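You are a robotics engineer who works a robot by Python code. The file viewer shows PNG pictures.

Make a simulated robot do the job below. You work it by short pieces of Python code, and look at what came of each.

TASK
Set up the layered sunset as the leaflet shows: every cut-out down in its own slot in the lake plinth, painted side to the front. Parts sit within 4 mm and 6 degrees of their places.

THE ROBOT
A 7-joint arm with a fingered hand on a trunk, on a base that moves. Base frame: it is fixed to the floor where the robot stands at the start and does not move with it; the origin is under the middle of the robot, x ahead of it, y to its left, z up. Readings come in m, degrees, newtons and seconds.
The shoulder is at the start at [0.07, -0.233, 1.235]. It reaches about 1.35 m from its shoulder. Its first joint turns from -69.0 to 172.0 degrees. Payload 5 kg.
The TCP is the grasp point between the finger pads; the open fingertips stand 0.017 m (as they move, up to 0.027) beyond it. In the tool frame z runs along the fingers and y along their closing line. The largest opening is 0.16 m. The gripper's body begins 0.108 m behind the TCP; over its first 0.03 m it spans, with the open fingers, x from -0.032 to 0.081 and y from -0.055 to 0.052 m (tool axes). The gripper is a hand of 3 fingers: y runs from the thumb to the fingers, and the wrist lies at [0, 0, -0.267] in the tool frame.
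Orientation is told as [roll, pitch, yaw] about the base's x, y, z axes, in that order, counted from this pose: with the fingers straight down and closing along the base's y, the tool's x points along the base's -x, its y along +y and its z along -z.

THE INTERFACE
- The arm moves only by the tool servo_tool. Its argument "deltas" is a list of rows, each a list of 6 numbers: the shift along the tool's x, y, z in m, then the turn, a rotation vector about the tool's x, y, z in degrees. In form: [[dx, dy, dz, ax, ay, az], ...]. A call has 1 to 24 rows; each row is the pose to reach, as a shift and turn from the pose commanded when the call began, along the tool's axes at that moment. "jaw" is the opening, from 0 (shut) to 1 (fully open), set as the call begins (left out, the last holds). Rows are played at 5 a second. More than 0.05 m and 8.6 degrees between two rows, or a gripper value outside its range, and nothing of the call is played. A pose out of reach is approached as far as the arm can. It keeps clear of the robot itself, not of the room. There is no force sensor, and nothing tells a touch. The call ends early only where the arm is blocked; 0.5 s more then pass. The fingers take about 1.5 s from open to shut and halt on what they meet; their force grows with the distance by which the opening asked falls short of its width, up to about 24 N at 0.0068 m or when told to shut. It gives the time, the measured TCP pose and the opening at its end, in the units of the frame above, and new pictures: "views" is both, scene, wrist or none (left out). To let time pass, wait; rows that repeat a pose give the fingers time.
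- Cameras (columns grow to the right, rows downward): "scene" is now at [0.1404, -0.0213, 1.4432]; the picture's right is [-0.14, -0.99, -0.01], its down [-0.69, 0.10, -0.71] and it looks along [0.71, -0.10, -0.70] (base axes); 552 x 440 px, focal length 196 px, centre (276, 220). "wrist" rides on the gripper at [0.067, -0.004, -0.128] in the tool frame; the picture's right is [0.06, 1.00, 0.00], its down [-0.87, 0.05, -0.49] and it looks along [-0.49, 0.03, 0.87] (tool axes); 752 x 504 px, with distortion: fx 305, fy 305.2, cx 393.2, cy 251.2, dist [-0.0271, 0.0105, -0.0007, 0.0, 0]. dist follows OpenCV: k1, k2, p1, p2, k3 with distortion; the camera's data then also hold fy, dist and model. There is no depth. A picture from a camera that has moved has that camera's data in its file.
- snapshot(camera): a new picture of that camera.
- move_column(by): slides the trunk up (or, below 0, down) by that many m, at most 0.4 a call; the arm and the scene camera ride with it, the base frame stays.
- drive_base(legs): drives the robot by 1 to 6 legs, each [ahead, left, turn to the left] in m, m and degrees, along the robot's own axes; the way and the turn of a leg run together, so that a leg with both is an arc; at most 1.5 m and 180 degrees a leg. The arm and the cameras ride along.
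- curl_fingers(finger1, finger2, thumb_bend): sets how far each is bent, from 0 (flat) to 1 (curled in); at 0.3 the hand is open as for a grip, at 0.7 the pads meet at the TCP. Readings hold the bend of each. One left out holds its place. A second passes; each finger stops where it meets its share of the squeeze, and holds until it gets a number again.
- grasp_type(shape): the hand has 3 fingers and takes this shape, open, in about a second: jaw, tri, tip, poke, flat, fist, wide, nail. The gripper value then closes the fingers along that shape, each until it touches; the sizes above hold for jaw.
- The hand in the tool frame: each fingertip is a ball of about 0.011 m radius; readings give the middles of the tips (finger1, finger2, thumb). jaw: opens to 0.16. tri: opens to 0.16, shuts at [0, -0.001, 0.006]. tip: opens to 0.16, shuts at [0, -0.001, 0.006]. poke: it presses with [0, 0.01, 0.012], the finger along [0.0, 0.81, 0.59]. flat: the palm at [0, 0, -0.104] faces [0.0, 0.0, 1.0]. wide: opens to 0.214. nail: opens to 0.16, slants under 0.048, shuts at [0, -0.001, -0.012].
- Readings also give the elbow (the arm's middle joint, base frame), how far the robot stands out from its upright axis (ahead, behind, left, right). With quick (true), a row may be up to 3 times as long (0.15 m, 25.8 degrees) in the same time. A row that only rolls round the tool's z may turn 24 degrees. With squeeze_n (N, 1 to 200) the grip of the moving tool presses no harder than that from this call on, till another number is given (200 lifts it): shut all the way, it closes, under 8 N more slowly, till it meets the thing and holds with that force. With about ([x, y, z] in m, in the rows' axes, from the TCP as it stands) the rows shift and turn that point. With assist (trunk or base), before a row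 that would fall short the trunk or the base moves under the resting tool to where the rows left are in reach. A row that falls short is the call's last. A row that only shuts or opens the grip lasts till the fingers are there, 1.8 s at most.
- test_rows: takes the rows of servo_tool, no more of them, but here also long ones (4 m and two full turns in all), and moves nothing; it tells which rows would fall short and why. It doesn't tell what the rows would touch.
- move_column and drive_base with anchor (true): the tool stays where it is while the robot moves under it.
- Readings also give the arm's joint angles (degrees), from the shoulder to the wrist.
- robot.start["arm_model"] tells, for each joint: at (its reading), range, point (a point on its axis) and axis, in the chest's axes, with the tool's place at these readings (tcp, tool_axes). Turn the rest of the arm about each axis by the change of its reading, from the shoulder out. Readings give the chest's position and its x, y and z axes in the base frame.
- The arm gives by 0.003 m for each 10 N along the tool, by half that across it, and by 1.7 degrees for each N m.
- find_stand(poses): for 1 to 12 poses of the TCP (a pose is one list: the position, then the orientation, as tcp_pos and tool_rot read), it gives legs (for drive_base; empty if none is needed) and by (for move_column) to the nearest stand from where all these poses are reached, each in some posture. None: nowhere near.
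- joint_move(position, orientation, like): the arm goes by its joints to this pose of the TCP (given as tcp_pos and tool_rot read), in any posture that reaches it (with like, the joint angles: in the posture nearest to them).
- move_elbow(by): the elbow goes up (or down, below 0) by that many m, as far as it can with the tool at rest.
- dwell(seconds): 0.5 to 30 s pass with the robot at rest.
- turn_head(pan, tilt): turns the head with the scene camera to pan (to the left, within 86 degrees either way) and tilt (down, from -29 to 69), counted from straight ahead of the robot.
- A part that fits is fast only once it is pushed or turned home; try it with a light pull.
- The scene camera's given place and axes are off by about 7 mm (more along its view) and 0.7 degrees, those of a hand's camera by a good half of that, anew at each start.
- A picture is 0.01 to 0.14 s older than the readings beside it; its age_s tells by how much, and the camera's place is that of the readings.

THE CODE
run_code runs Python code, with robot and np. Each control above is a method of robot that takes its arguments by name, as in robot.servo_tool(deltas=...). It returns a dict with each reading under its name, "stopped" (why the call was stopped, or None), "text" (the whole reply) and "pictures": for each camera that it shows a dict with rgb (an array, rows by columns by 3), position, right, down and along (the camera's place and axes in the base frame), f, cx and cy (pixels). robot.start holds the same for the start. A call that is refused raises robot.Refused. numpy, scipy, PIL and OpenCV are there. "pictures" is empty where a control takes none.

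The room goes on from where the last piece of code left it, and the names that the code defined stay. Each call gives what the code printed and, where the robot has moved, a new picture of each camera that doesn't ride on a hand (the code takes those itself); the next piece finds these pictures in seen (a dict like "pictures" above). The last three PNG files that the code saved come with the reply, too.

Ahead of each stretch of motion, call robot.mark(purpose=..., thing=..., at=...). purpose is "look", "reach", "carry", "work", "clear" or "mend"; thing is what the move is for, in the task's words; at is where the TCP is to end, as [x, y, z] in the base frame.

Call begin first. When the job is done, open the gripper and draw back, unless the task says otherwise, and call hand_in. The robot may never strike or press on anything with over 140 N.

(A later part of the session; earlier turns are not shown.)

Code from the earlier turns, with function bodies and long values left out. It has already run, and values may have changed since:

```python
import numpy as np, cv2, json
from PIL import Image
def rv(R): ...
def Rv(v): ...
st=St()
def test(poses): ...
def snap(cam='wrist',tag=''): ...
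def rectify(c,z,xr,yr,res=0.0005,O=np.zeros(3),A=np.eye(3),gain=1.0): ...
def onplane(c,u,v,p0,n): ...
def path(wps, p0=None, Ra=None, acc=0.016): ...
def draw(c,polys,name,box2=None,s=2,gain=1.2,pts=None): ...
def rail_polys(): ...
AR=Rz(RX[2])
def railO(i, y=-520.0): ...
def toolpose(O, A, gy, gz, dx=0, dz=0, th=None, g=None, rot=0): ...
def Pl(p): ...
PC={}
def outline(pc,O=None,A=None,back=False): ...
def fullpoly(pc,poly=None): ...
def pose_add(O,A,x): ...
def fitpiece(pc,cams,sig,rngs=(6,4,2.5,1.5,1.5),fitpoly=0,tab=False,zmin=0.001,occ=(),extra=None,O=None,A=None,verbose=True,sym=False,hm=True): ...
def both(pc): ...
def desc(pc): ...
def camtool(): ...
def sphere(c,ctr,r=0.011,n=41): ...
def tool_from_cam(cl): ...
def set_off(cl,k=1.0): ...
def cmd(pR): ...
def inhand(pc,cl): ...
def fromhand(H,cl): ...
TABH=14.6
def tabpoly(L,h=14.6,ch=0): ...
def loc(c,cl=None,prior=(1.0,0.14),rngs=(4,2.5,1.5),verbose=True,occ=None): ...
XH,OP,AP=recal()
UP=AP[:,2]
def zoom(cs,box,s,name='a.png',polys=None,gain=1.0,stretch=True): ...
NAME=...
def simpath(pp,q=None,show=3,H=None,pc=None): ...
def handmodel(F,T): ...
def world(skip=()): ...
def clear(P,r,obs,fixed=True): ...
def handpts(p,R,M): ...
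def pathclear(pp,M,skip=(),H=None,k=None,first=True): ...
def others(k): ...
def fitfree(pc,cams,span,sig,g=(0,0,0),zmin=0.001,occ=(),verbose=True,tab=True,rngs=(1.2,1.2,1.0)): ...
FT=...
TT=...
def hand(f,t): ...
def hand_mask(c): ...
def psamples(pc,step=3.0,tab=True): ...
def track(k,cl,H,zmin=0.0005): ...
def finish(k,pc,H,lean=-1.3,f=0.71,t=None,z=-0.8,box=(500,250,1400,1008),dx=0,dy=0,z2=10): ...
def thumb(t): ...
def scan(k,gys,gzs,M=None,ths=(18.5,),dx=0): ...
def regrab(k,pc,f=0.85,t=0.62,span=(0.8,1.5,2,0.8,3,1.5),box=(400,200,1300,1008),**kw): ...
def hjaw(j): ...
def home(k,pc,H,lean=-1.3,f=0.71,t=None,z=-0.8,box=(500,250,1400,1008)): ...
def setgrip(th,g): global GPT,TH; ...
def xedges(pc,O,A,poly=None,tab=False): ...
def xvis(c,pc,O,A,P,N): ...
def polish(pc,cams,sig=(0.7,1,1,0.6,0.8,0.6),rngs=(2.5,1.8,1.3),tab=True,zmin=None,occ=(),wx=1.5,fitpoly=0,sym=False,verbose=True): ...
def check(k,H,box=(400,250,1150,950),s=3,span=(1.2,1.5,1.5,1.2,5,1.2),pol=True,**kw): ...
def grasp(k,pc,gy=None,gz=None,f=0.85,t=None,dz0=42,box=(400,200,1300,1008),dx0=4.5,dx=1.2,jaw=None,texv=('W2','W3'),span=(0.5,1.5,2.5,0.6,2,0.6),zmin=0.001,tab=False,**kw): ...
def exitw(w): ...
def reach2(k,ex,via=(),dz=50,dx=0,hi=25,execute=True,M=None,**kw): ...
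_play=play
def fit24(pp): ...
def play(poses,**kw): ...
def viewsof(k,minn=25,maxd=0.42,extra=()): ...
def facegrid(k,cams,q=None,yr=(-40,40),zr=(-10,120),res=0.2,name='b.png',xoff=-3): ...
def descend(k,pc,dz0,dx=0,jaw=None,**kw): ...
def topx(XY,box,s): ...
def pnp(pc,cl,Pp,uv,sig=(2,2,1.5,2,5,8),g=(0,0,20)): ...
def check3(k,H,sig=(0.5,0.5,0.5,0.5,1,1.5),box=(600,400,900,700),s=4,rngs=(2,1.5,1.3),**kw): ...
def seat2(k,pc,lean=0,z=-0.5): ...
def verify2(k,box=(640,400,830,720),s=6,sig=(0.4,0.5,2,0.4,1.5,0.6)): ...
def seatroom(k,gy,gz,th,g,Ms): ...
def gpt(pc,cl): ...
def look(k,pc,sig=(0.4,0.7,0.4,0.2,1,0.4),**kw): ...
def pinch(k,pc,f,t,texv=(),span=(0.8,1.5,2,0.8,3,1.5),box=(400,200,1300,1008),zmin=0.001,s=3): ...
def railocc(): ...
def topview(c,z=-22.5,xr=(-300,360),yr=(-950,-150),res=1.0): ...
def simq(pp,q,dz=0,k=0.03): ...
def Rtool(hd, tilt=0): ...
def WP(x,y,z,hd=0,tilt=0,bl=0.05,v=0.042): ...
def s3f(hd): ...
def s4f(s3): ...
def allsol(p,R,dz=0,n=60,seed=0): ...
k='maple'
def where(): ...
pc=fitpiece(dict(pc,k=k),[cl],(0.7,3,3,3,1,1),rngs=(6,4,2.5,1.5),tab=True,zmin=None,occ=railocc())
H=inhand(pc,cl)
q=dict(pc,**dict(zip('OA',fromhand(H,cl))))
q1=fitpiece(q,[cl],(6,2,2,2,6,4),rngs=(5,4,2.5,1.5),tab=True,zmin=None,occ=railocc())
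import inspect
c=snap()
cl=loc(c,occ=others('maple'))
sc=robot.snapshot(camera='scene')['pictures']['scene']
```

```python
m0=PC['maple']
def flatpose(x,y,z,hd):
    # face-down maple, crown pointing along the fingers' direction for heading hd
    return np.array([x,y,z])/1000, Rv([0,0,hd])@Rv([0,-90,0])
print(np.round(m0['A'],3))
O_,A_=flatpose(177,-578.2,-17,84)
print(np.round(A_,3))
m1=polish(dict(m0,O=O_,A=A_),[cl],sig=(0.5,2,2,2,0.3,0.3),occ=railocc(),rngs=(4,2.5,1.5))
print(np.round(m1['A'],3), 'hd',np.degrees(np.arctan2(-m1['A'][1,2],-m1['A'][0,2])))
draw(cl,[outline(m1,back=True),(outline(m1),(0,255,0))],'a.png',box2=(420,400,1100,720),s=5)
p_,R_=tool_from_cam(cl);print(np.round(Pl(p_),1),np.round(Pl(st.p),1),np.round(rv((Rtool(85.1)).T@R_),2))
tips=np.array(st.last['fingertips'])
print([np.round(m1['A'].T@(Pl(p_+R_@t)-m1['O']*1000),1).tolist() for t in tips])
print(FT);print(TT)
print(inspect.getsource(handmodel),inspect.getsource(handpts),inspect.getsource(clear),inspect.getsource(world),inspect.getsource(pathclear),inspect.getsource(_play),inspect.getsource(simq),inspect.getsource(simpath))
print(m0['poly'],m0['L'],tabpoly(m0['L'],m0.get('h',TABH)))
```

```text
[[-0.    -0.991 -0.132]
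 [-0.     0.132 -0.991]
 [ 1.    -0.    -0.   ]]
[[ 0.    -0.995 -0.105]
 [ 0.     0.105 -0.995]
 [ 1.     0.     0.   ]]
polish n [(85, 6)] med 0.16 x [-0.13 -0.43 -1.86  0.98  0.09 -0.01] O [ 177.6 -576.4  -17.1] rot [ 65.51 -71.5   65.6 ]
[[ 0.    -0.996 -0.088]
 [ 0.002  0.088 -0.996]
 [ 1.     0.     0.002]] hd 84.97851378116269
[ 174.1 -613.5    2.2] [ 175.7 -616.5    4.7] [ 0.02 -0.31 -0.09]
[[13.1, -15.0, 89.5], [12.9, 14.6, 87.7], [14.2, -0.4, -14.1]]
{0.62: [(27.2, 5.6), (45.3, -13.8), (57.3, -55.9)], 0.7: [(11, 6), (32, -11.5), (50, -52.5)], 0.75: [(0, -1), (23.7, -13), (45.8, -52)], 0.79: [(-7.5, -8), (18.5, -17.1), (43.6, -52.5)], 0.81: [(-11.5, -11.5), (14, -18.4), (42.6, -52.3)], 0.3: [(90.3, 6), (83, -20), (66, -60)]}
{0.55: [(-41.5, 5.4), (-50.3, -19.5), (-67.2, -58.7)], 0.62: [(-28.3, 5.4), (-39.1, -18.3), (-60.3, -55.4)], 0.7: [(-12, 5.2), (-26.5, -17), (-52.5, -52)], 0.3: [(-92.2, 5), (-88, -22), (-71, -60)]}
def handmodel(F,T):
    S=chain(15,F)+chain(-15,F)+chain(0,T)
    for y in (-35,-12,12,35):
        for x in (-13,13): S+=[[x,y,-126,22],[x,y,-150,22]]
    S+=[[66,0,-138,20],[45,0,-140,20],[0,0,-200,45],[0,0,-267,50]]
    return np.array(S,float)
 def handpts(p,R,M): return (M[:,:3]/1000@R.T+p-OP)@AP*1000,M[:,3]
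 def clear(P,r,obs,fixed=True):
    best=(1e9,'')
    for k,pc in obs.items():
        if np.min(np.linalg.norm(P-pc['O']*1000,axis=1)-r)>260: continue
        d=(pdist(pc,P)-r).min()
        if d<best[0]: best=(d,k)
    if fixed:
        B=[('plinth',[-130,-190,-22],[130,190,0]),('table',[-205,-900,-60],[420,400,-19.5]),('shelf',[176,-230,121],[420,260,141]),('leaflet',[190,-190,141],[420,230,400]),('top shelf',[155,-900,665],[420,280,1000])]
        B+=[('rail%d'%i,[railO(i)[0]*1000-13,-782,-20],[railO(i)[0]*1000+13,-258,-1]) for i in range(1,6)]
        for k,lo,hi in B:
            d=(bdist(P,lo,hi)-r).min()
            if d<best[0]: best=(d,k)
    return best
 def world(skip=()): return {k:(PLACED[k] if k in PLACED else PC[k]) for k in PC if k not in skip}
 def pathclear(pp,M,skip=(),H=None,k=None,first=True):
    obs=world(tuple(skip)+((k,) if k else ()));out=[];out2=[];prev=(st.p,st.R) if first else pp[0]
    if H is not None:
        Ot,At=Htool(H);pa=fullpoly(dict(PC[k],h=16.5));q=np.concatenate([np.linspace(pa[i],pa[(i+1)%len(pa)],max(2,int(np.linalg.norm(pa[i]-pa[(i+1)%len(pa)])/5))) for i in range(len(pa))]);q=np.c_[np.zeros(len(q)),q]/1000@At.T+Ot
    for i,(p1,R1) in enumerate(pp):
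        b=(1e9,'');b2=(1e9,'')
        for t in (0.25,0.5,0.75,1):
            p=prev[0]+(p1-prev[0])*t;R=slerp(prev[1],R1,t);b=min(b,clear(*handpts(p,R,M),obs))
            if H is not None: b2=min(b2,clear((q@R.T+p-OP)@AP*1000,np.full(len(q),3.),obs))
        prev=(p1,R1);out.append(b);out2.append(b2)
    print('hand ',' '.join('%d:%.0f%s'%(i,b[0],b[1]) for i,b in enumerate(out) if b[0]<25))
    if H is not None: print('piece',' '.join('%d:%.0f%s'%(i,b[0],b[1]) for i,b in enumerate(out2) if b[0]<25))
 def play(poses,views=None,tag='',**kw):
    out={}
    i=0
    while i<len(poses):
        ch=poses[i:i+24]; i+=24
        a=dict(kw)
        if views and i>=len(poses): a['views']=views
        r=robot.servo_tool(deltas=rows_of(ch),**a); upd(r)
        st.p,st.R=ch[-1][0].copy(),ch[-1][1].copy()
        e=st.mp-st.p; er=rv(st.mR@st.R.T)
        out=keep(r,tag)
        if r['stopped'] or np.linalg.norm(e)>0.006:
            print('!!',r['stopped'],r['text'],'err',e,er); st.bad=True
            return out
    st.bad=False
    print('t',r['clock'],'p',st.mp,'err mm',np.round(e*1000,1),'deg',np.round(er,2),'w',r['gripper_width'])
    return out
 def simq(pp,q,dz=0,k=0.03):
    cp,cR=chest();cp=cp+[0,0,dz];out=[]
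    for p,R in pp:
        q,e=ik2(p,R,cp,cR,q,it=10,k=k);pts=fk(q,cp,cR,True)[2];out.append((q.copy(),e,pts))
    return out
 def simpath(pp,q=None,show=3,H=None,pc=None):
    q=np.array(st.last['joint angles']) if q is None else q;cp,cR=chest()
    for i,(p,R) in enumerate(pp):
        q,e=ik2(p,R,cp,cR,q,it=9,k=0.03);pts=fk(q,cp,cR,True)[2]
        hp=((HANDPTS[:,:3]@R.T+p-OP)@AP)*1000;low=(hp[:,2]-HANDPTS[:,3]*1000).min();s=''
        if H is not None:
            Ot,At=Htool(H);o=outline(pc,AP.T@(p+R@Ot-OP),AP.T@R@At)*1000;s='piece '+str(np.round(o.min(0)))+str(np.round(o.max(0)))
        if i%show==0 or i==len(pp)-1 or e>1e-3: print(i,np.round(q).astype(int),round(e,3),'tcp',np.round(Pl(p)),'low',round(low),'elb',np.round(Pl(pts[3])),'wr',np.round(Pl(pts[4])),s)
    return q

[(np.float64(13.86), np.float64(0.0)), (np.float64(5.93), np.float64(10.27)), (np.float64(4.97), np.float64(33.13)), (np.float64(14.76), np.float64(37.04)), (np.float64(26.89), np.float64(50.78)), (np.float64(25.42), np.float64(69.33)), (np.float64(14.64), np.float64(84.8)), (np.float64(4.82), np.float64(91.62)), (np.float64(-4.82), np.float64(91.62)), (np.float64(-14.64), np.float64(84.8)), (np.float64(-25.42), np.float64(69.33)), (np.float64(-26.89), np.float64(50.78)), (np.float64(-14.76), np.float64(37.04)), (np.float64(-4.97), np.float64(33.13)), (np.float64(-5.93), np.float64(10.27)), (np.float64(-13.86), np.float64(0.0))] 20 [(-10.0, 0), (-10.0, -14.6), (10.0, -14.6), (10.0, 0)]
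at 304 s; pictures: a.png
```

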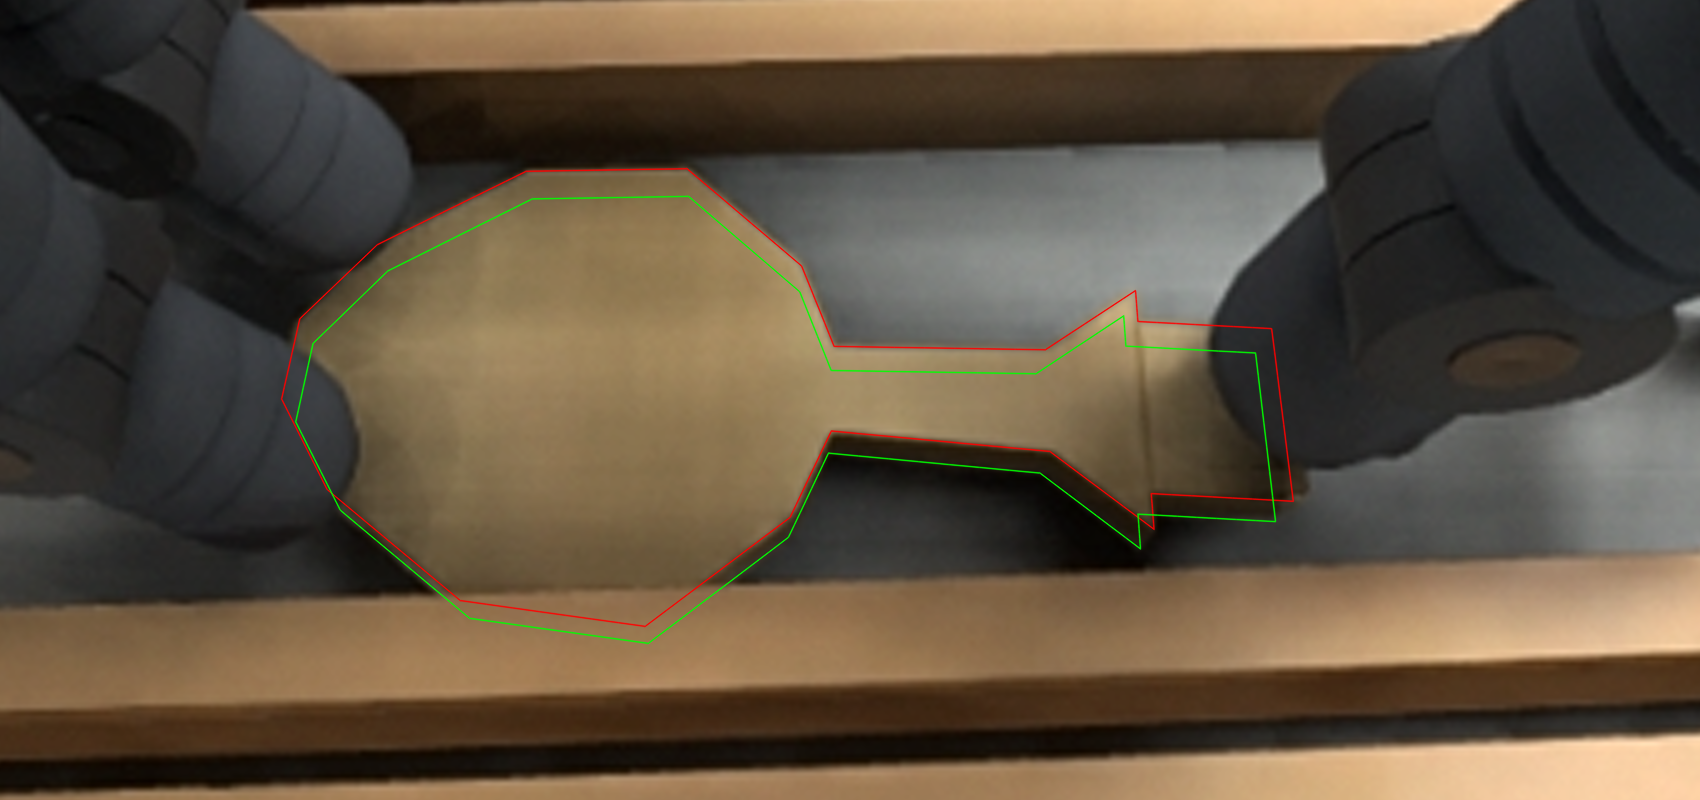

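```python
PC['maple']=dict(m1)
print(np.round(rv(AR),2),[np.round(railO(i)*1000,1) for i in (1,2)])
set_off(cl)
def CW(x,y,z,hd,tilt=0,bl=0.0,v=0.01):
    p,R,_,_=WP(x,y,z,hd,tilt);p,R=cmd((p,R));return (p,R,bl,v)
robot.mark(purpose='mend',thing='maple tree cut-out',at=list(map(float,CW(174.5,-611.6,-5.3,86.5)[0])))
pp=[CW(174.3,-612.5,2.7,85.8)[:2],CW(174.5,-611.6,2.4,86.5)[:2]]+[CW(174.5,-611.6,z,86.5)[:2] for z in (0.5,-2,-4,-5.3,-5.3)]
play(pp,jaw=0.67,squeeze_n=3)
cl=where()
print(st.last['gripper_width'])
draw(cl,[outline(m1,back=True)],'a.png',box2=(300,330,1200,760),s=4)
```

```text
[0.   0.   0.31] [array([ 212.6, -519.1,   -1.1]), array([ 127.6, -519.5,   -1.1])]
offset mm [ 1.8 -2.8  2.5] deg [-0.1  -0.26 -0.02]
t 305.9 p [ 0.8541 -0.387   0.8748] err mm [-0.6  2.1 -1.2] deg [-0.16 -0.05 -0.19] w 0.104
loc n 0 232 med 0.152 x [ 0.01  0.66  1.07 -0.12  0.    0.26]
tcp [ 174.5 -609.9   -4. ] tips tool [[14.7, 63.9, 5.3], [-15.1, 65.0, 6.2], [0.3, -65.2, 4.7]] plinth [[184.9, -674.6, -8.7], [155.1, -673.8, -9.7], [179.1, -544.9, -9.3]] [0.43, 0.43, 0.44]
0.104
at 306 s; pictures: scene, a.png
```

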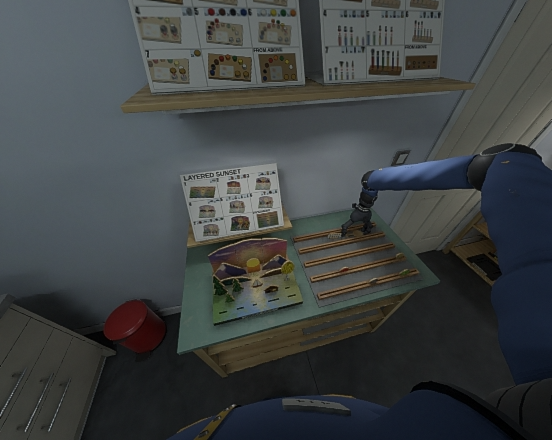

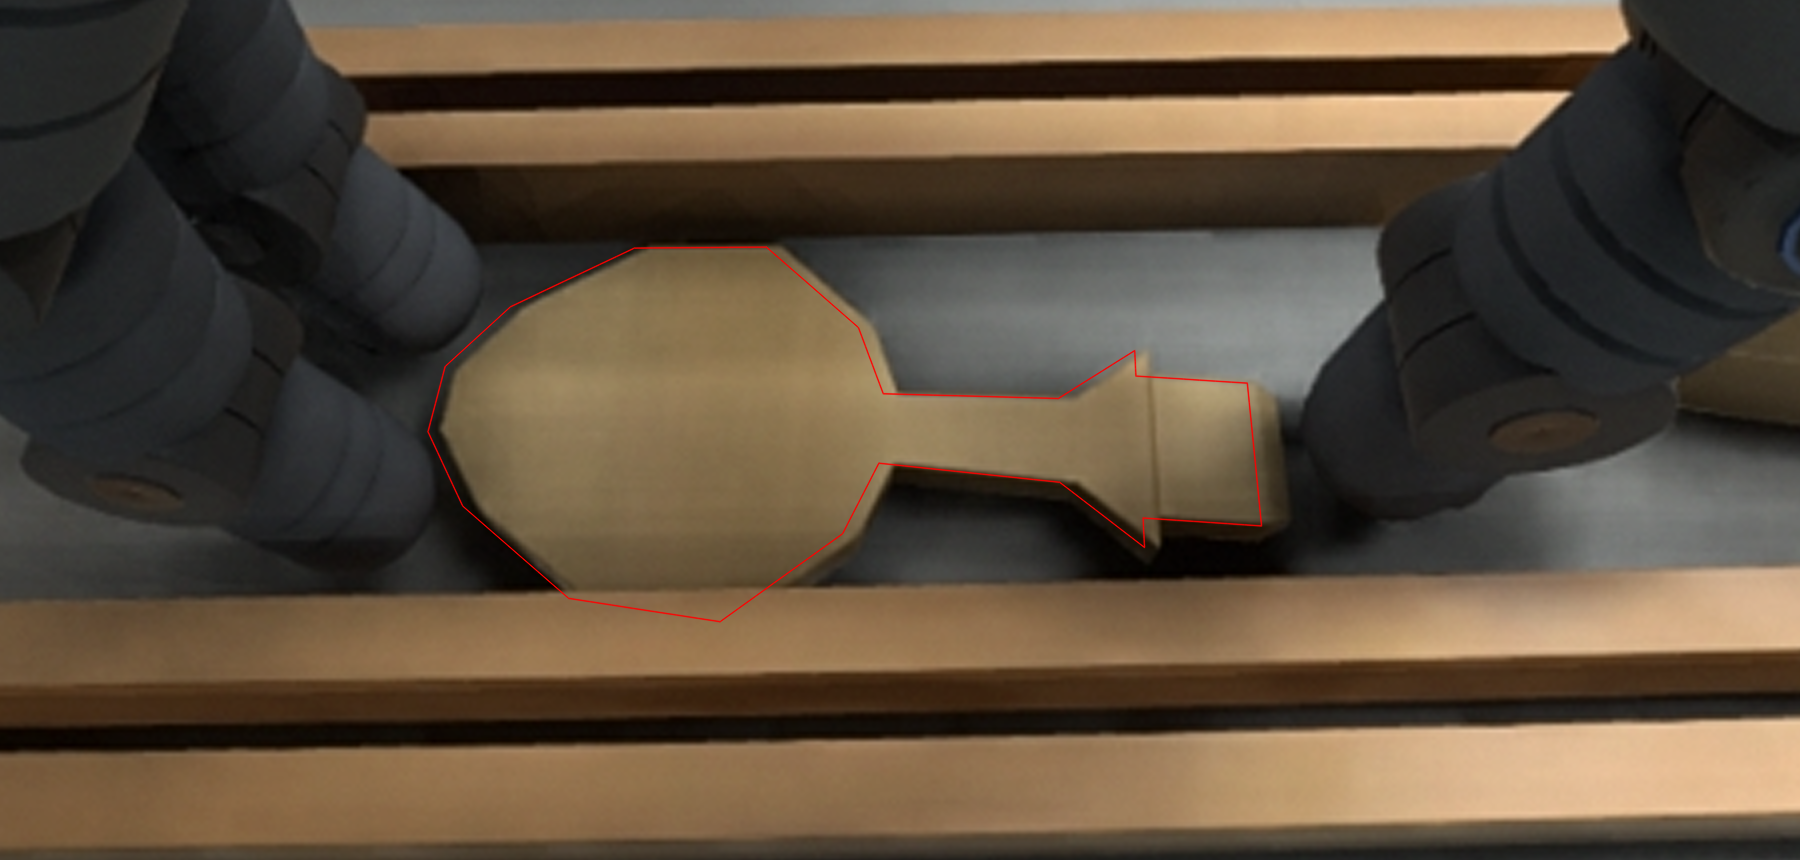

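```python
pp=[CW(174.5,-611.6,-4.1,86.5)[:2]]*5
play(pp,jaw=0.555,squeeze_n=3)
cl=where()
m2=polish(dict(m1,O=m1['O']+[0,0.0015,0]),[cl],sig=(0.5,2,2,2,0.3,0.3),occ=railocc(),rngs=(4,2.5,1.5))
p_,R_=tool_from_cam(cl);tips=np.array(st.last['fingertips'])
print([np.round(m2['A'].T@(Pl(p_+R_@t)-m2['O']*1000),1).tolist() for t in tips], 'hd',np.degrees(np.arctan2(-m2['A'][1,2],-m2['A'][0,2])))
draw(cl,[outline(m2,back=True)],'a.png',box2=(300,330,1200,760),s=4)
```

```text
t 307.0 p [ 0.8543 -0.3872  0.8766] err mm [-0.4  1.9 -0.6] deg [-0.17  0.15 -0.19] w 0.0947
loc n 0 250 med 0.161 x [ 0.02  1.24  2.17 -0.01 -0.07  0.19]
tcp [ 174.6 -612.9   -3.6] tips tool [[15.3, 57.5, 5.8], [-14.7, 57.8, 6.5], [-0.1, -60.3, 5.0]] plinth [[186.0, -671.4, -9.0], [156.0, -669.6, -9.8], [178.6, -552.8, -9.0]] [0.47, 0.46, 0.46]
polish n [(95, 4)] med 0.16 x [ 0.29 -0.26  2.5   0.07  0.09 -0.08] O [ 177.7 -577.4  -16.8] rot [ 65.54 -71.35  65.63]
[[7.5, -16.4, 92.9], [6.7, 13.6, 93.8], [7.9, 1.2, -24.6]] hd 85.05082201711211
at 307 s; pictures: scene, a.png
```

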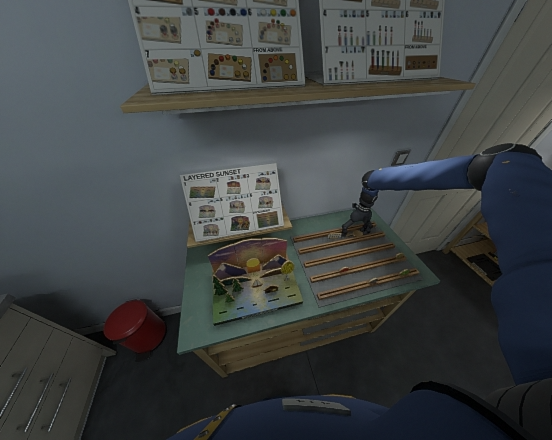

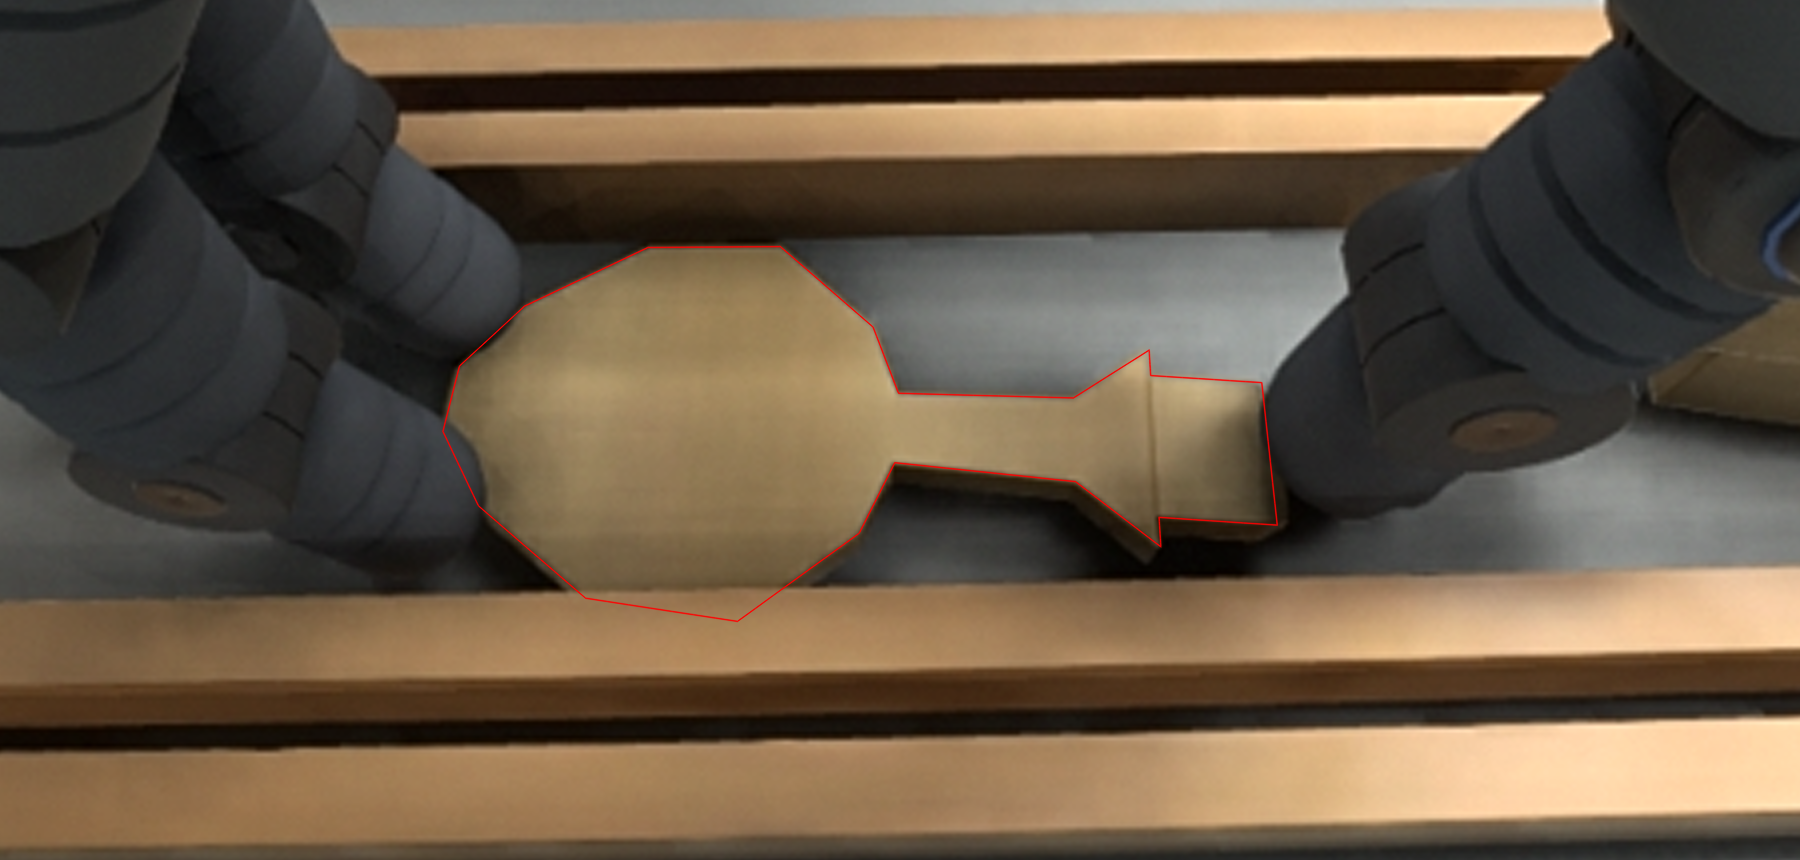

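```python
w1=[CW(171.5,-645,-3.3,90.3,0,0.015,0.012),CW(171.8,-738,-3.3,90.3,0,0,0.018)]
pp=path(w1)
print(len(pp)); pathclear(pp,hjaw(0.59),skip=('maple',))
rest=[CW(172,-780,-4.8,90.3,-1.4,0.01,0.015),CW(170,-812,-4.8,86,-1.4,0.02,0.015),CW(150,-830,-4.8,60,-1.4,0.02,0.015),CW(122,-834,-6.3,30,0,0.02,0.02),CW(80,-829,-6.3,0,0,0.02,0.02),CW(-170,-829,-6.3,0,0,0,0.025)]
print(test(pp+[r[:2] for r in rest]))
q_=simpath(pp+path(rest,p0=pp[-1][0],Ra=pp[-1][1]),show=4)
p,R=WP(0,0,0,0,10)[:2];print(np.round(Pl(p+R@np.array([0,0.06,0])),1))
```

```text
9
hand  0:1rail1 1:1rail1 2:1rail1 3:1rail1 4:1rail1 5:1rail1 6:1rail1 7:0rail1 8:2table
every row is in reach
fingertips at the last pose, as now bent (base frame): [[0.478, -0.66, 0.868], [0.475, -0.63, 0.868], [0.593, -0.633, 0.869]]
0 [  88   45 -129   64  -53   15 -159] 0.0 tcp [ 175. -625.   -1.] low -17 elb [-188. -614.  594.] wr [ 166. -601.  356.] 
4 [  88   45 -130   58  -52   19 -166] 0.0 tcp [ 173. -680.   -1.] low -17 elb [-190. -616.  589.] wr [ 164. -650.  355.] 
8 [  86   44 -132   49  -51   25 -171] 0.0 tcp [ 173. -741.   -1.] low -17 elb [-185. -610.  575.] wr [ 165. -701.  351.] 
12 [  84   42 -136   40  -49   31 -172] 0.0 tcp [ 173. -798.   -2.] low -19 elb [-173. -596.  556.] wr [ 166. -740.  344.] 
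16 [  82   42 -135   35  -51   33 -165] 0.0 tcp [ 165. -821.   -2.] low -19 elb [-173. -592.  542.] wr [ 163. -760.  342.] 
20 [  81   42 -132   34  -53   32 -158] 0.0 tcp [ 157. -828.   -2.] low -19 elb [-178. -596.  536.] wr [ 159. -770.  343.] 
24 [  80   43 -128   33  -56   30 -149] 0.0 tcp [ 147. -834.   -3.] low -19 elb [-186. -603.  533.] wr [ 152. -780.  345.] 
28 [  79   46 -122   35  -58   26 -138] 0.0 tcp [ 134. -836.   -3.] low -20 elb [-203. -618.  533.] wr [ 139. -791.  348.] 
32 [  79   49 -117   38  -60   22 -125] 0.0 tcp [ 120. -837.   -4.] low -20 elb [-224. -635.  533.] wr [ 123. -801.  350.] 
36 [  78   52 -112   44  -61   17 -112] 0.0 tcp [ 100. -834.   -4.] low -20 elb [-252. -656.  536.] wr [ 102. -807.  353.] 
40 [  76   58 -107   52  -62   12  -98] 0.0 tcp [  64. -832.   -4.] low -20 elb [-296. -684.  541.] wr [  65. -813.  355.] 
44 [  76   69 -106   68  -60    6  -95] 0.0 tcp [ -33. -832.   -4.] low -20 elb [-396. -731.  562.] wr [ -34. -821.  357.] 
48 [  74   79 -106   80  -58    2  -94] 0.0 tcp [-131. -832.   -4.] low -20 elb [-487. -754.  580.] wr [-132. -827.  357.] 
50 [  73   82 -106   83  -57    1  -94] 0.0 tcp [-168. -832.   -4.] low -20 elb [-521. -758.  588.] wr [-170. -829.  357.] 
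[-59.1  -0.  -10.4]
at 307 s; pictures: scene
```

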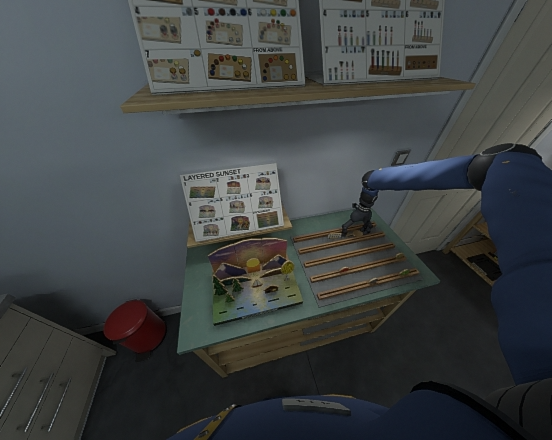

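```python
def mapfit(cl,guess=None,show=True,occ=None):
    p_,R_=tool_from_cam(cl);tips=np.array(st.last['fingertips'])
    if guess is None:
        Ot,At=MT;guess=dict(m1,O=AP.T@(p_+R_@Ot-OP),A=AP.T@R_@At)
    m=polish(guess,[cl],sig=(1.0,2,2,2,0.7,0.5),occ=railocc() if occ is None else occ,rngs=(4,2.5,1.5))
    print('tcp',np.round(Pl(p_),1),'tips z',[round(Pl(p_+R_@t)[2],1) for t in tips],'tips in piece',[np.round(m['A'].T@(Pl(p_+R_@t)-m['O']*1000),1).tolist() for t in tips],'hd',round(np.degrees(np.arctan2(-m['A'][1,2],-m['A'][0,2])),1),'COM',np.round(m['O']*1000+m['A'][:,2]*47,1),st.last['gripper_width'])
    if show: draw(cl,[outline(m,back=True)],'a.png',s=2)
    return m
MT=(R_.T@(OP+AP@m2['O']-p_),R_.T@AP@m2['A'])
w1=[CW(171.5,-645,-3.4,89.5,0,0.015,0.012),CW(172,-738,-3.4,89.3,0,0,0.018)]
pp=path(w1)
robot.mark(purpose='carry',thing='maple tree cut-out',at=list(map(float,CW(-170,-829,-6.3,0)[0])))
play(pp)
c=snap();cl=loc(c,occ=others('maple'))
m3=mapfit(cl)
```

```text
t 309.3 p [ 0.8656 -0.5113  0.8786] err mm [0.3 3.8 0.6] deg [0.54 0.1  0.21] w 0.0889
loc n 0 213 med 0.144 x [ 0.3   1.4   1.06 -0.11  0.02  0.12]
polish n [(47, 1)] med 0.31 x [ 1.2  -1.38 -0.82  1.    0.21 -0.3 ] O [ 175.1 -700.7  -12.9] rot [ 69.16 -69.61  68.39]
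tcp [ 172.6 -737.3   -1.4] tips z [np.float64(-8.0), np.float64(-8.0), np.float64(-6.5)] tips in piece [[5.5, -13.3, 92.1], [5.4, 17.1, 90.0], [6.3, 1.6, -20.3]] hd 89.3 COM [ 174.5 -747.7  -13.2] 0.0889
at 309 s; pictures: scene, a.png
```

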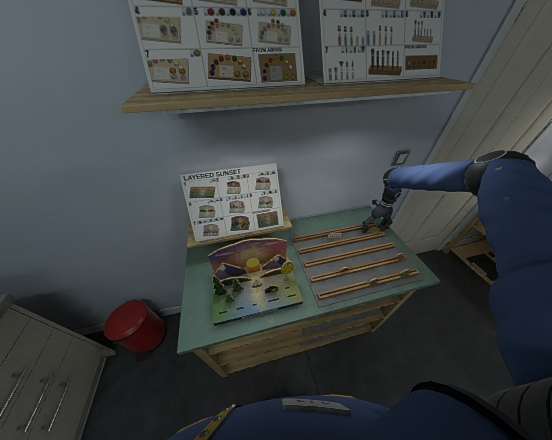

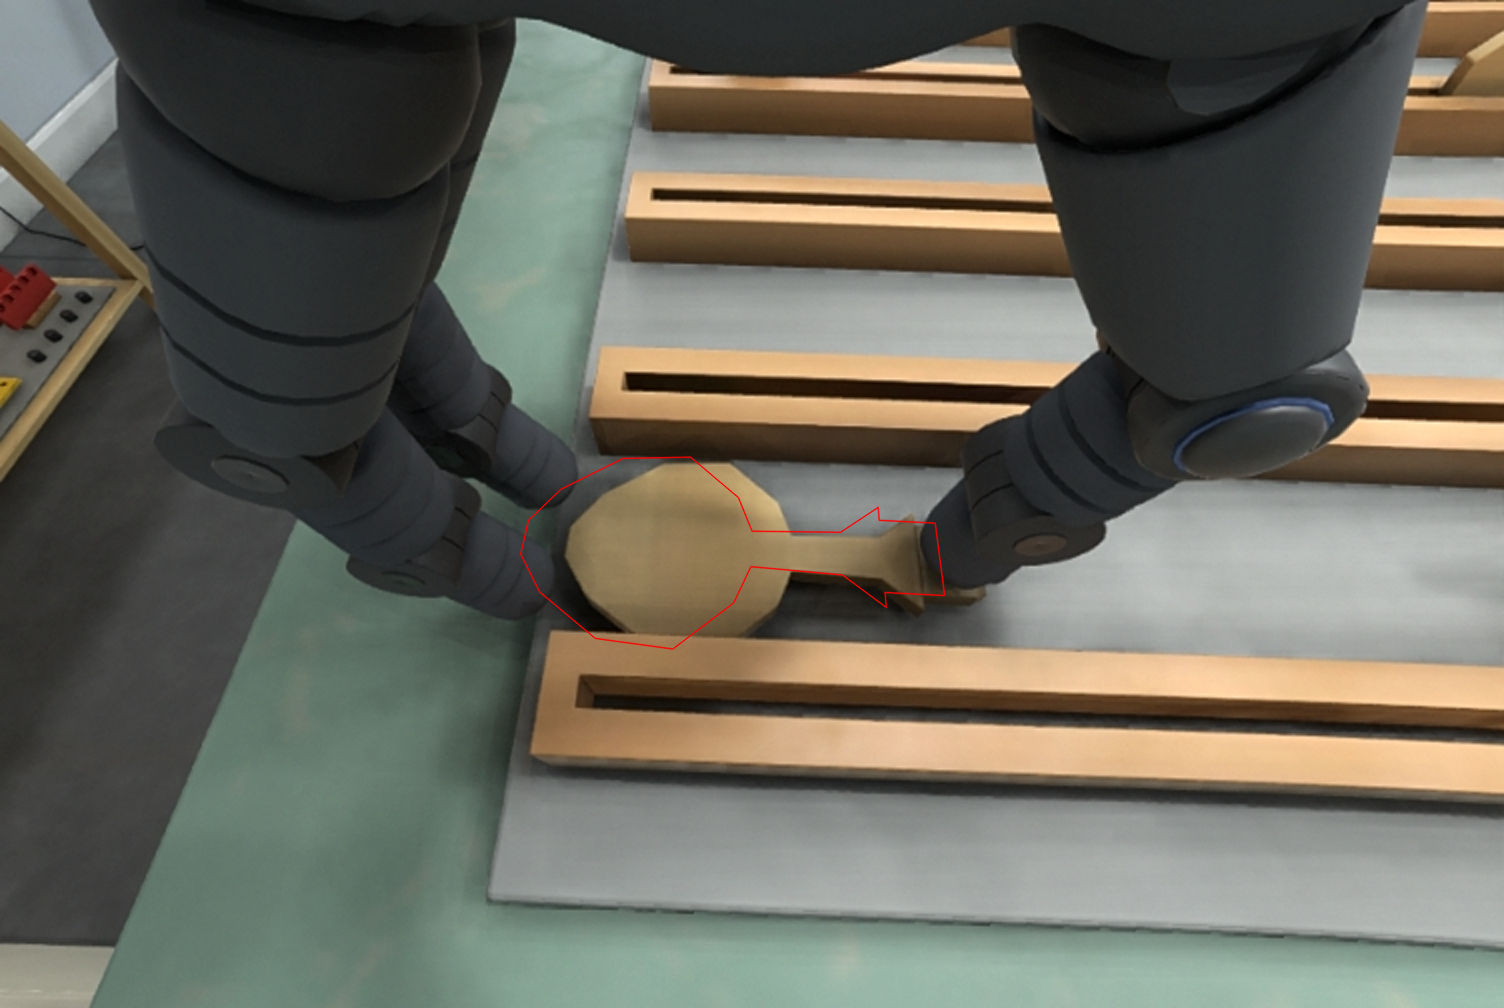

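```python
O_,A_=flatpose(174,-689,-17,89)
m3=mapfit(cl,guess=dict(m1,O=O_,A=A_),show=False)
draw(cl,[outline(m3,back=True)],'a.png',box2=(420,400,1120,720),s=5)
draw(cl,[],'b.png',box2=(400,640,800,980),s=8)
print(st.last['text'])
```

```text
polish n [(95, 11)] med 0.16 x [-0.29  0.29  1.    0.63  0.21 -0.36] O [ 173.7 -690.   -17.3] rot [ 69.02 -69.04  68.85]
tcp [ 172.6 -737.3   -1.4] tips z [np.float64(-8.0), np.float64(-8.0), np.float64(-6.5)] tips in piece [[9.0, -14.2, 102.9], [8.9, 16.1, 100.6], [10.8, 0.1, -9.5]] hd 89.6 COM [ 173.4 -737.   -17.1] 0.0889
clock: 309.3
tcp_pos: [0.8656, -0.5113, 0.8786]
tool_rot: [-0.4, 0.2, -174.6]
gripper_width: 0.0889
shape: jaw
bend: [0.48, 0.48, 0.48]
fingertips: [[0.0153, 0.0556, 0.0063], [-0.0151, 0.0534, 0.0062], [0.0005, -0.0568, 0.0055]]
joint angles: [87.2, 44.7, -132.0, 51.2, -51.4, 24.1, -169.4]
elbow: [0.4882, -0.4273, 1.4622]
joints allow a turn about the tool's z of: [360.0, -10.0]
trunk travel left (down, up): [-0.9, 0.04]
robot x, y, heading: [-0.001, 0.1803, -0.0]
stands out: [0.953, 0.28, 0.28, 0.786]
chest position: [0.0074, 0.1737, 1.5087]
chest axes: [[1.0, 0.0016, -0.0048], [-0.0016, 1.0, 0.0054], [0.0049, -0.0054, 1.0]]
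head pan, tilt: [-8.0, 44.4]
at 309 s; pictures: a.png, b.png
```

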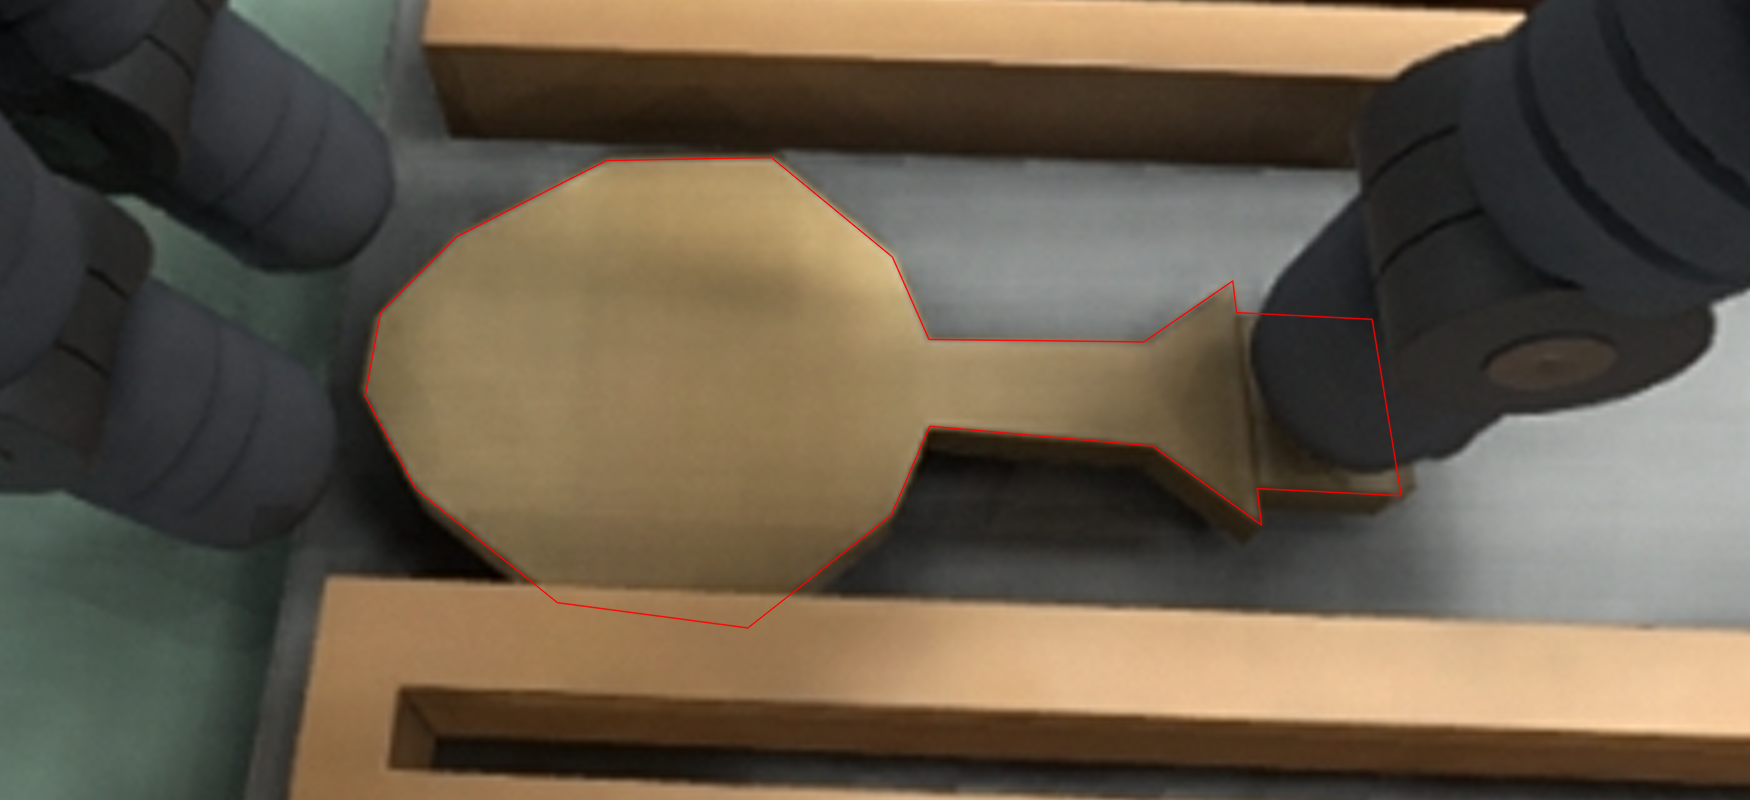

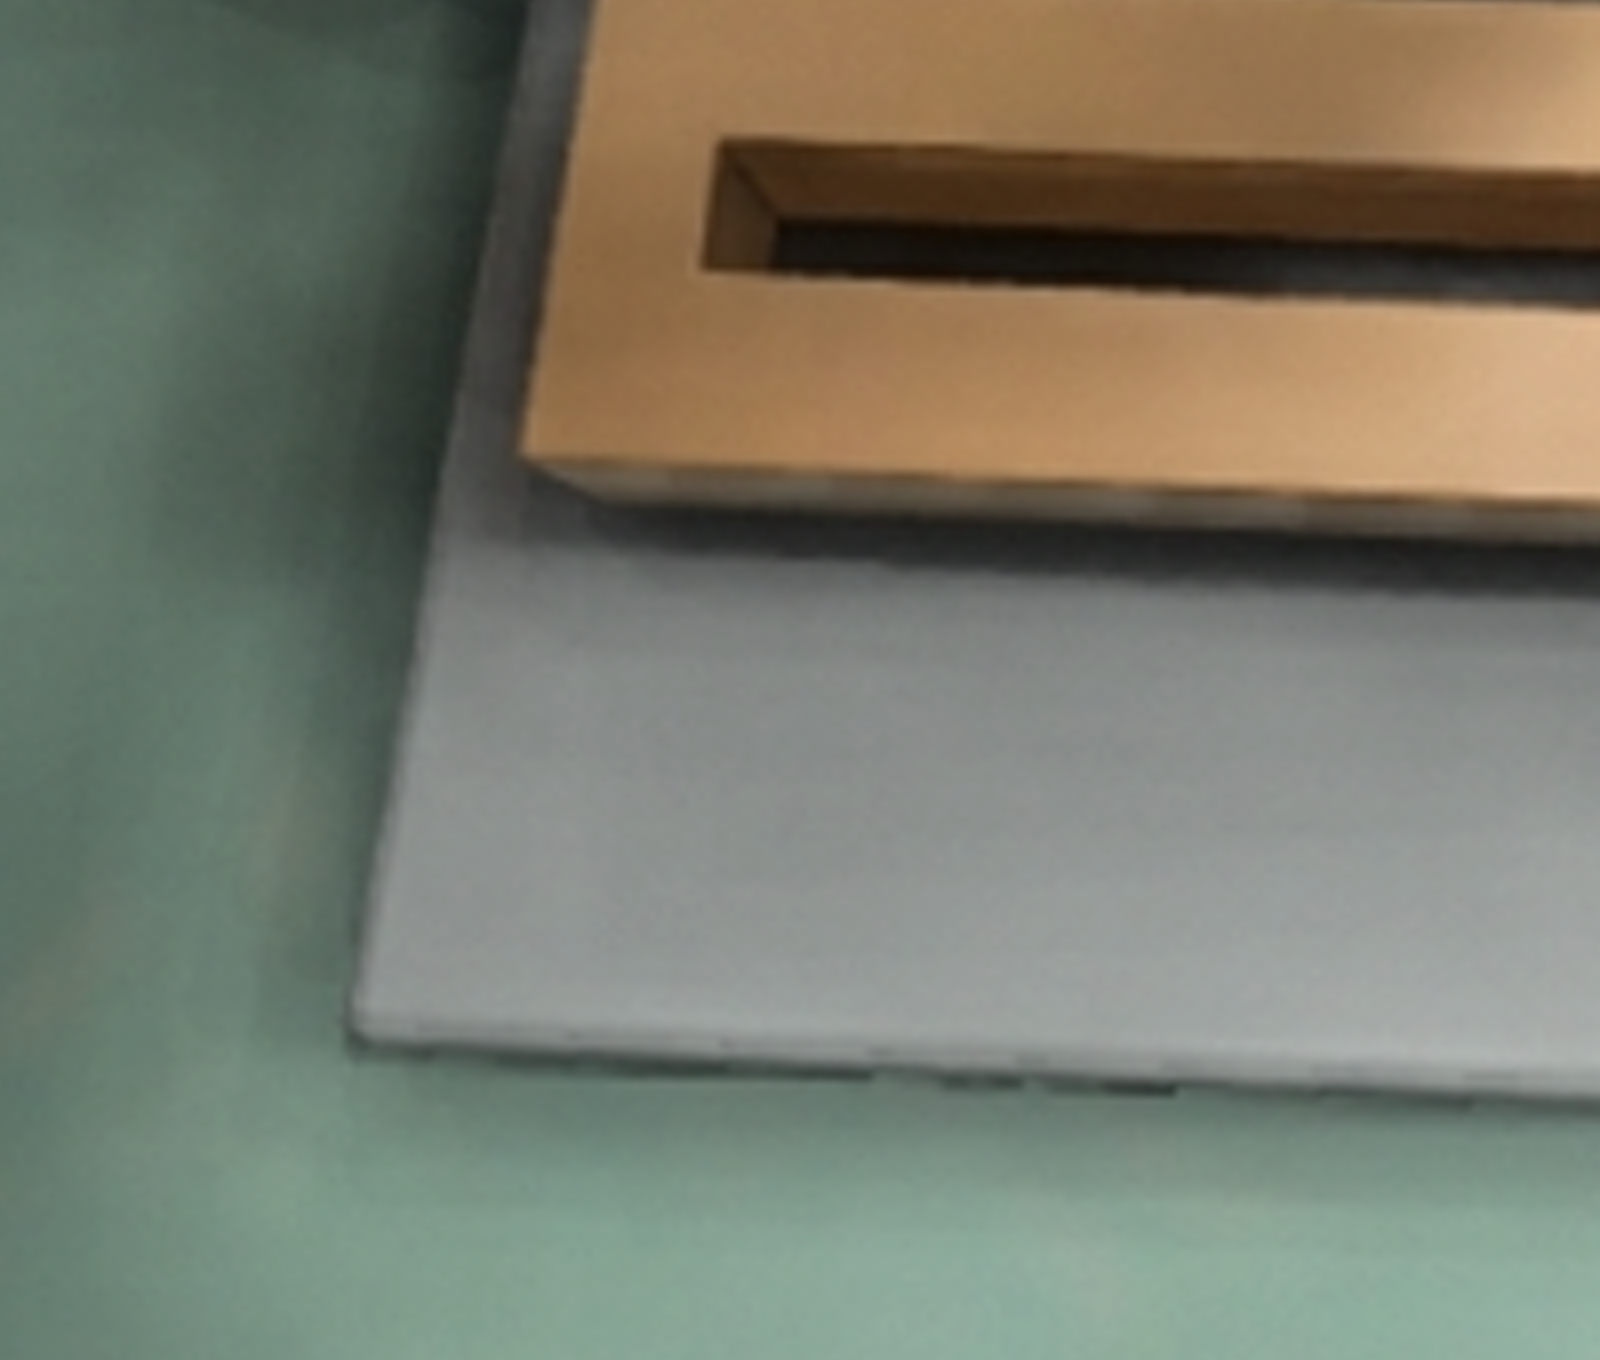

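```python
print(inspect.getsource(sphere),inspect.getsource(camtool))
p_,R_=tool_from_cam(cl);tips=np.array(st.last['fingertips'])
def circ(cl,P,r):
    d=P-cl['position'];d/=np.linalg.norm(d);u=np.cross(d,[0,0,1.]);u/=np.linalg.norm(u);v=np.cross(d,u)
    return np.array([P+r*(np.cos(a)*u+np.sin(a)*v) for a in np.linspace(0,2*np.pi,25)])
polys=[circ(cl,Pl(p_+R_@t)/1000,0.0105) for t in tips]
zoom([cl],(400,400,620,650),8,'a.png',polys=[polys],gain=1.6)
zoom([cl],(880,430,1100,650),8,'b.png',polys=[polys],gain=1.6)
print(camtool())
```

```text
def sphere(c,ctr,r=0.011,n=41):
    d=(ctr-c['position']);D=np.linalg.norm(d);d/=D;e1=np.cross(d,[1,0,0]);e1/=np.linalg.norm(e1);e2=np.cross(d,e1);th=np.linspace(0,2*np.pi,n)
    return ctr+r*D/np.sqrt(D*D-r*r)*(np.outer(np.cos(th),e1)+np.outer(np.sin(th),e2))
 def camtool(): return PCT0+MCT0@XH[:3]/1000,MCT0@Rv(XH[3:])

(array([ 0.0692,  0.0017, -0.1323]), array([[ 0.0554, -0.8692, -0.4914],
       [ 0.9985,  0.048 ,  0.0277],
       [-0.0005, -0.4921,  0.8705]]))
at 309 s; pictures: a.png, b.png
```

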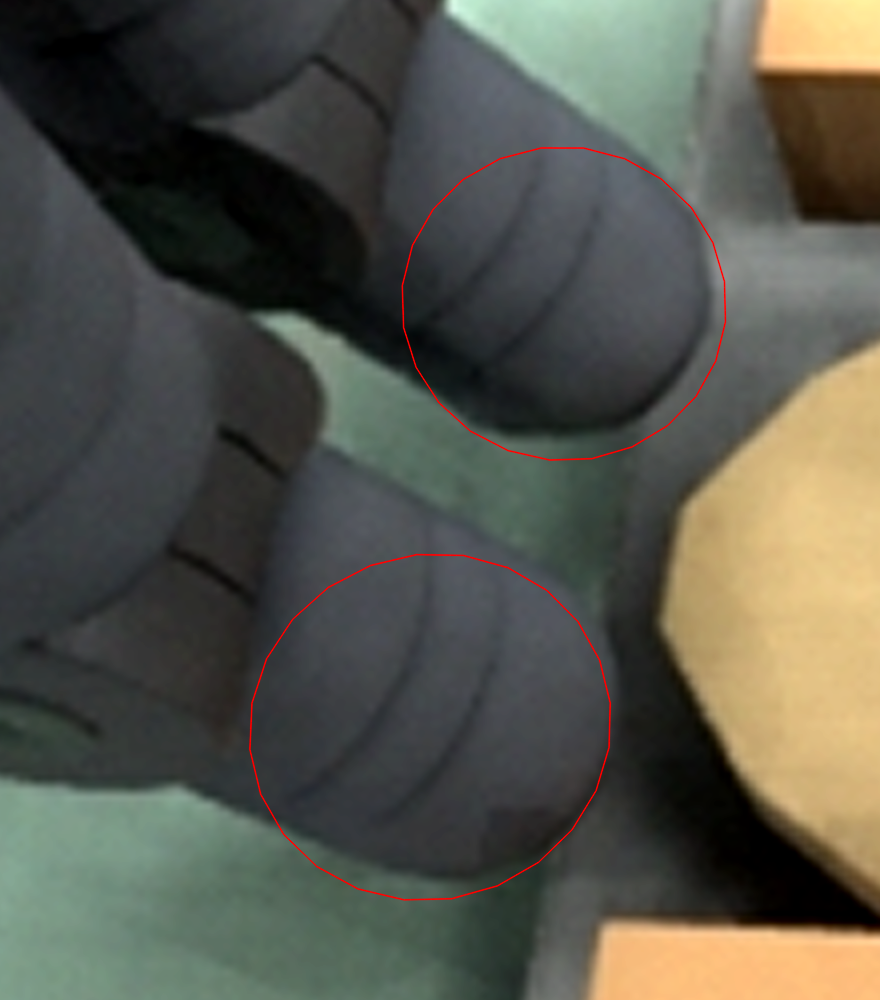

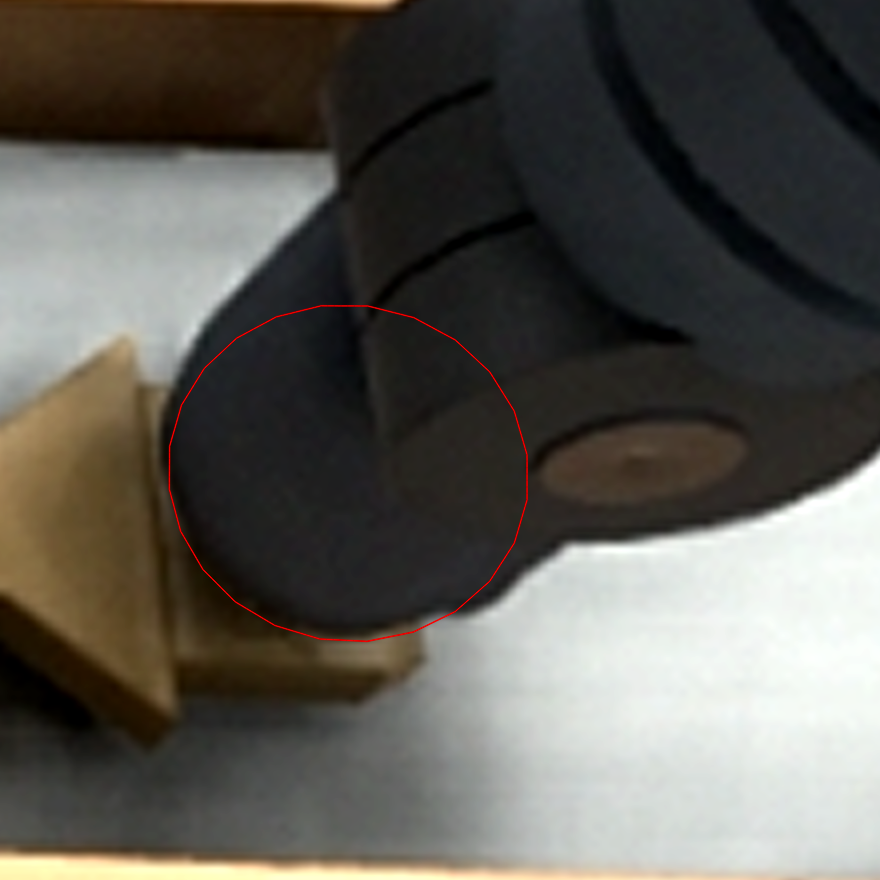

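```python
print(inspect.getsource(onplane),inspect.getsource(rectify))
im=rectify(cl,-0.020,np.array([60,270])/1000,np.array([-880,-660])/1000,0.00025,gain=1.3).copy()
for y in range(-880,-660,10):
    u=int((-660-y)/0.25);cv2.line(im,(u,0),(u,12),(255,0,0),1);cv2.line(im,(u,im.shape[0]-12),(u,im.shape[0]),(255,0,0),1)
    if y%20==0: cv2.putText(im,str(y),(u-18,26),0,0.4,(255,255,0),1)
u=int((-660+790)/0.25);cv2.line(im,(u,0),(u,im.shape[0]),(255,0,0),1)
Image.fromarray(im).save('a.png')
pa=fullpoly(dict(m3,h=17));x_,y_=pa[:,0],pa[:,1];cr=x_*np.roll(y_,-1)-np.roll(x_,-1)*y_;print('area',cr.sum()/2,'com z',((y_+np.roll(y_,-1))*cr).sum()/3/cr.sum())
```

```text
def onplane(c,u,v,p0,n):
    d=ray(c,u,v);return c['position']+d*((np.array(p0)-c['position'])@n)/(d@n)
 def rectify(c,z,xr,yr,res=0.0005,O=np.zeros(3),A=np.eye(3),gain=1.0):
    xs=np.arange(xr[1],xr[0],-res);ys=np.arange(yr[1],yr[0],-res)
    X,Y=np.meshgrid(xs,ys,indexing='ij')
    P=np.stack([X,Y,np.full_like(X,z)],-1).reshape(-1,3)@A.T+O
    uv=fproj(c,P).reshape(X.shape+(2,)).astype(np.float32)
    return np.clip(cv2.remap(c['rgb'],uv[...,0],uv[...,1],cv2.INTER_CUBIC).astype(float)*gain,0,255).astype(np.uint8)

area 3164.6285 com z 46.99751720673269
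at 309 s; pictures: a.png
```

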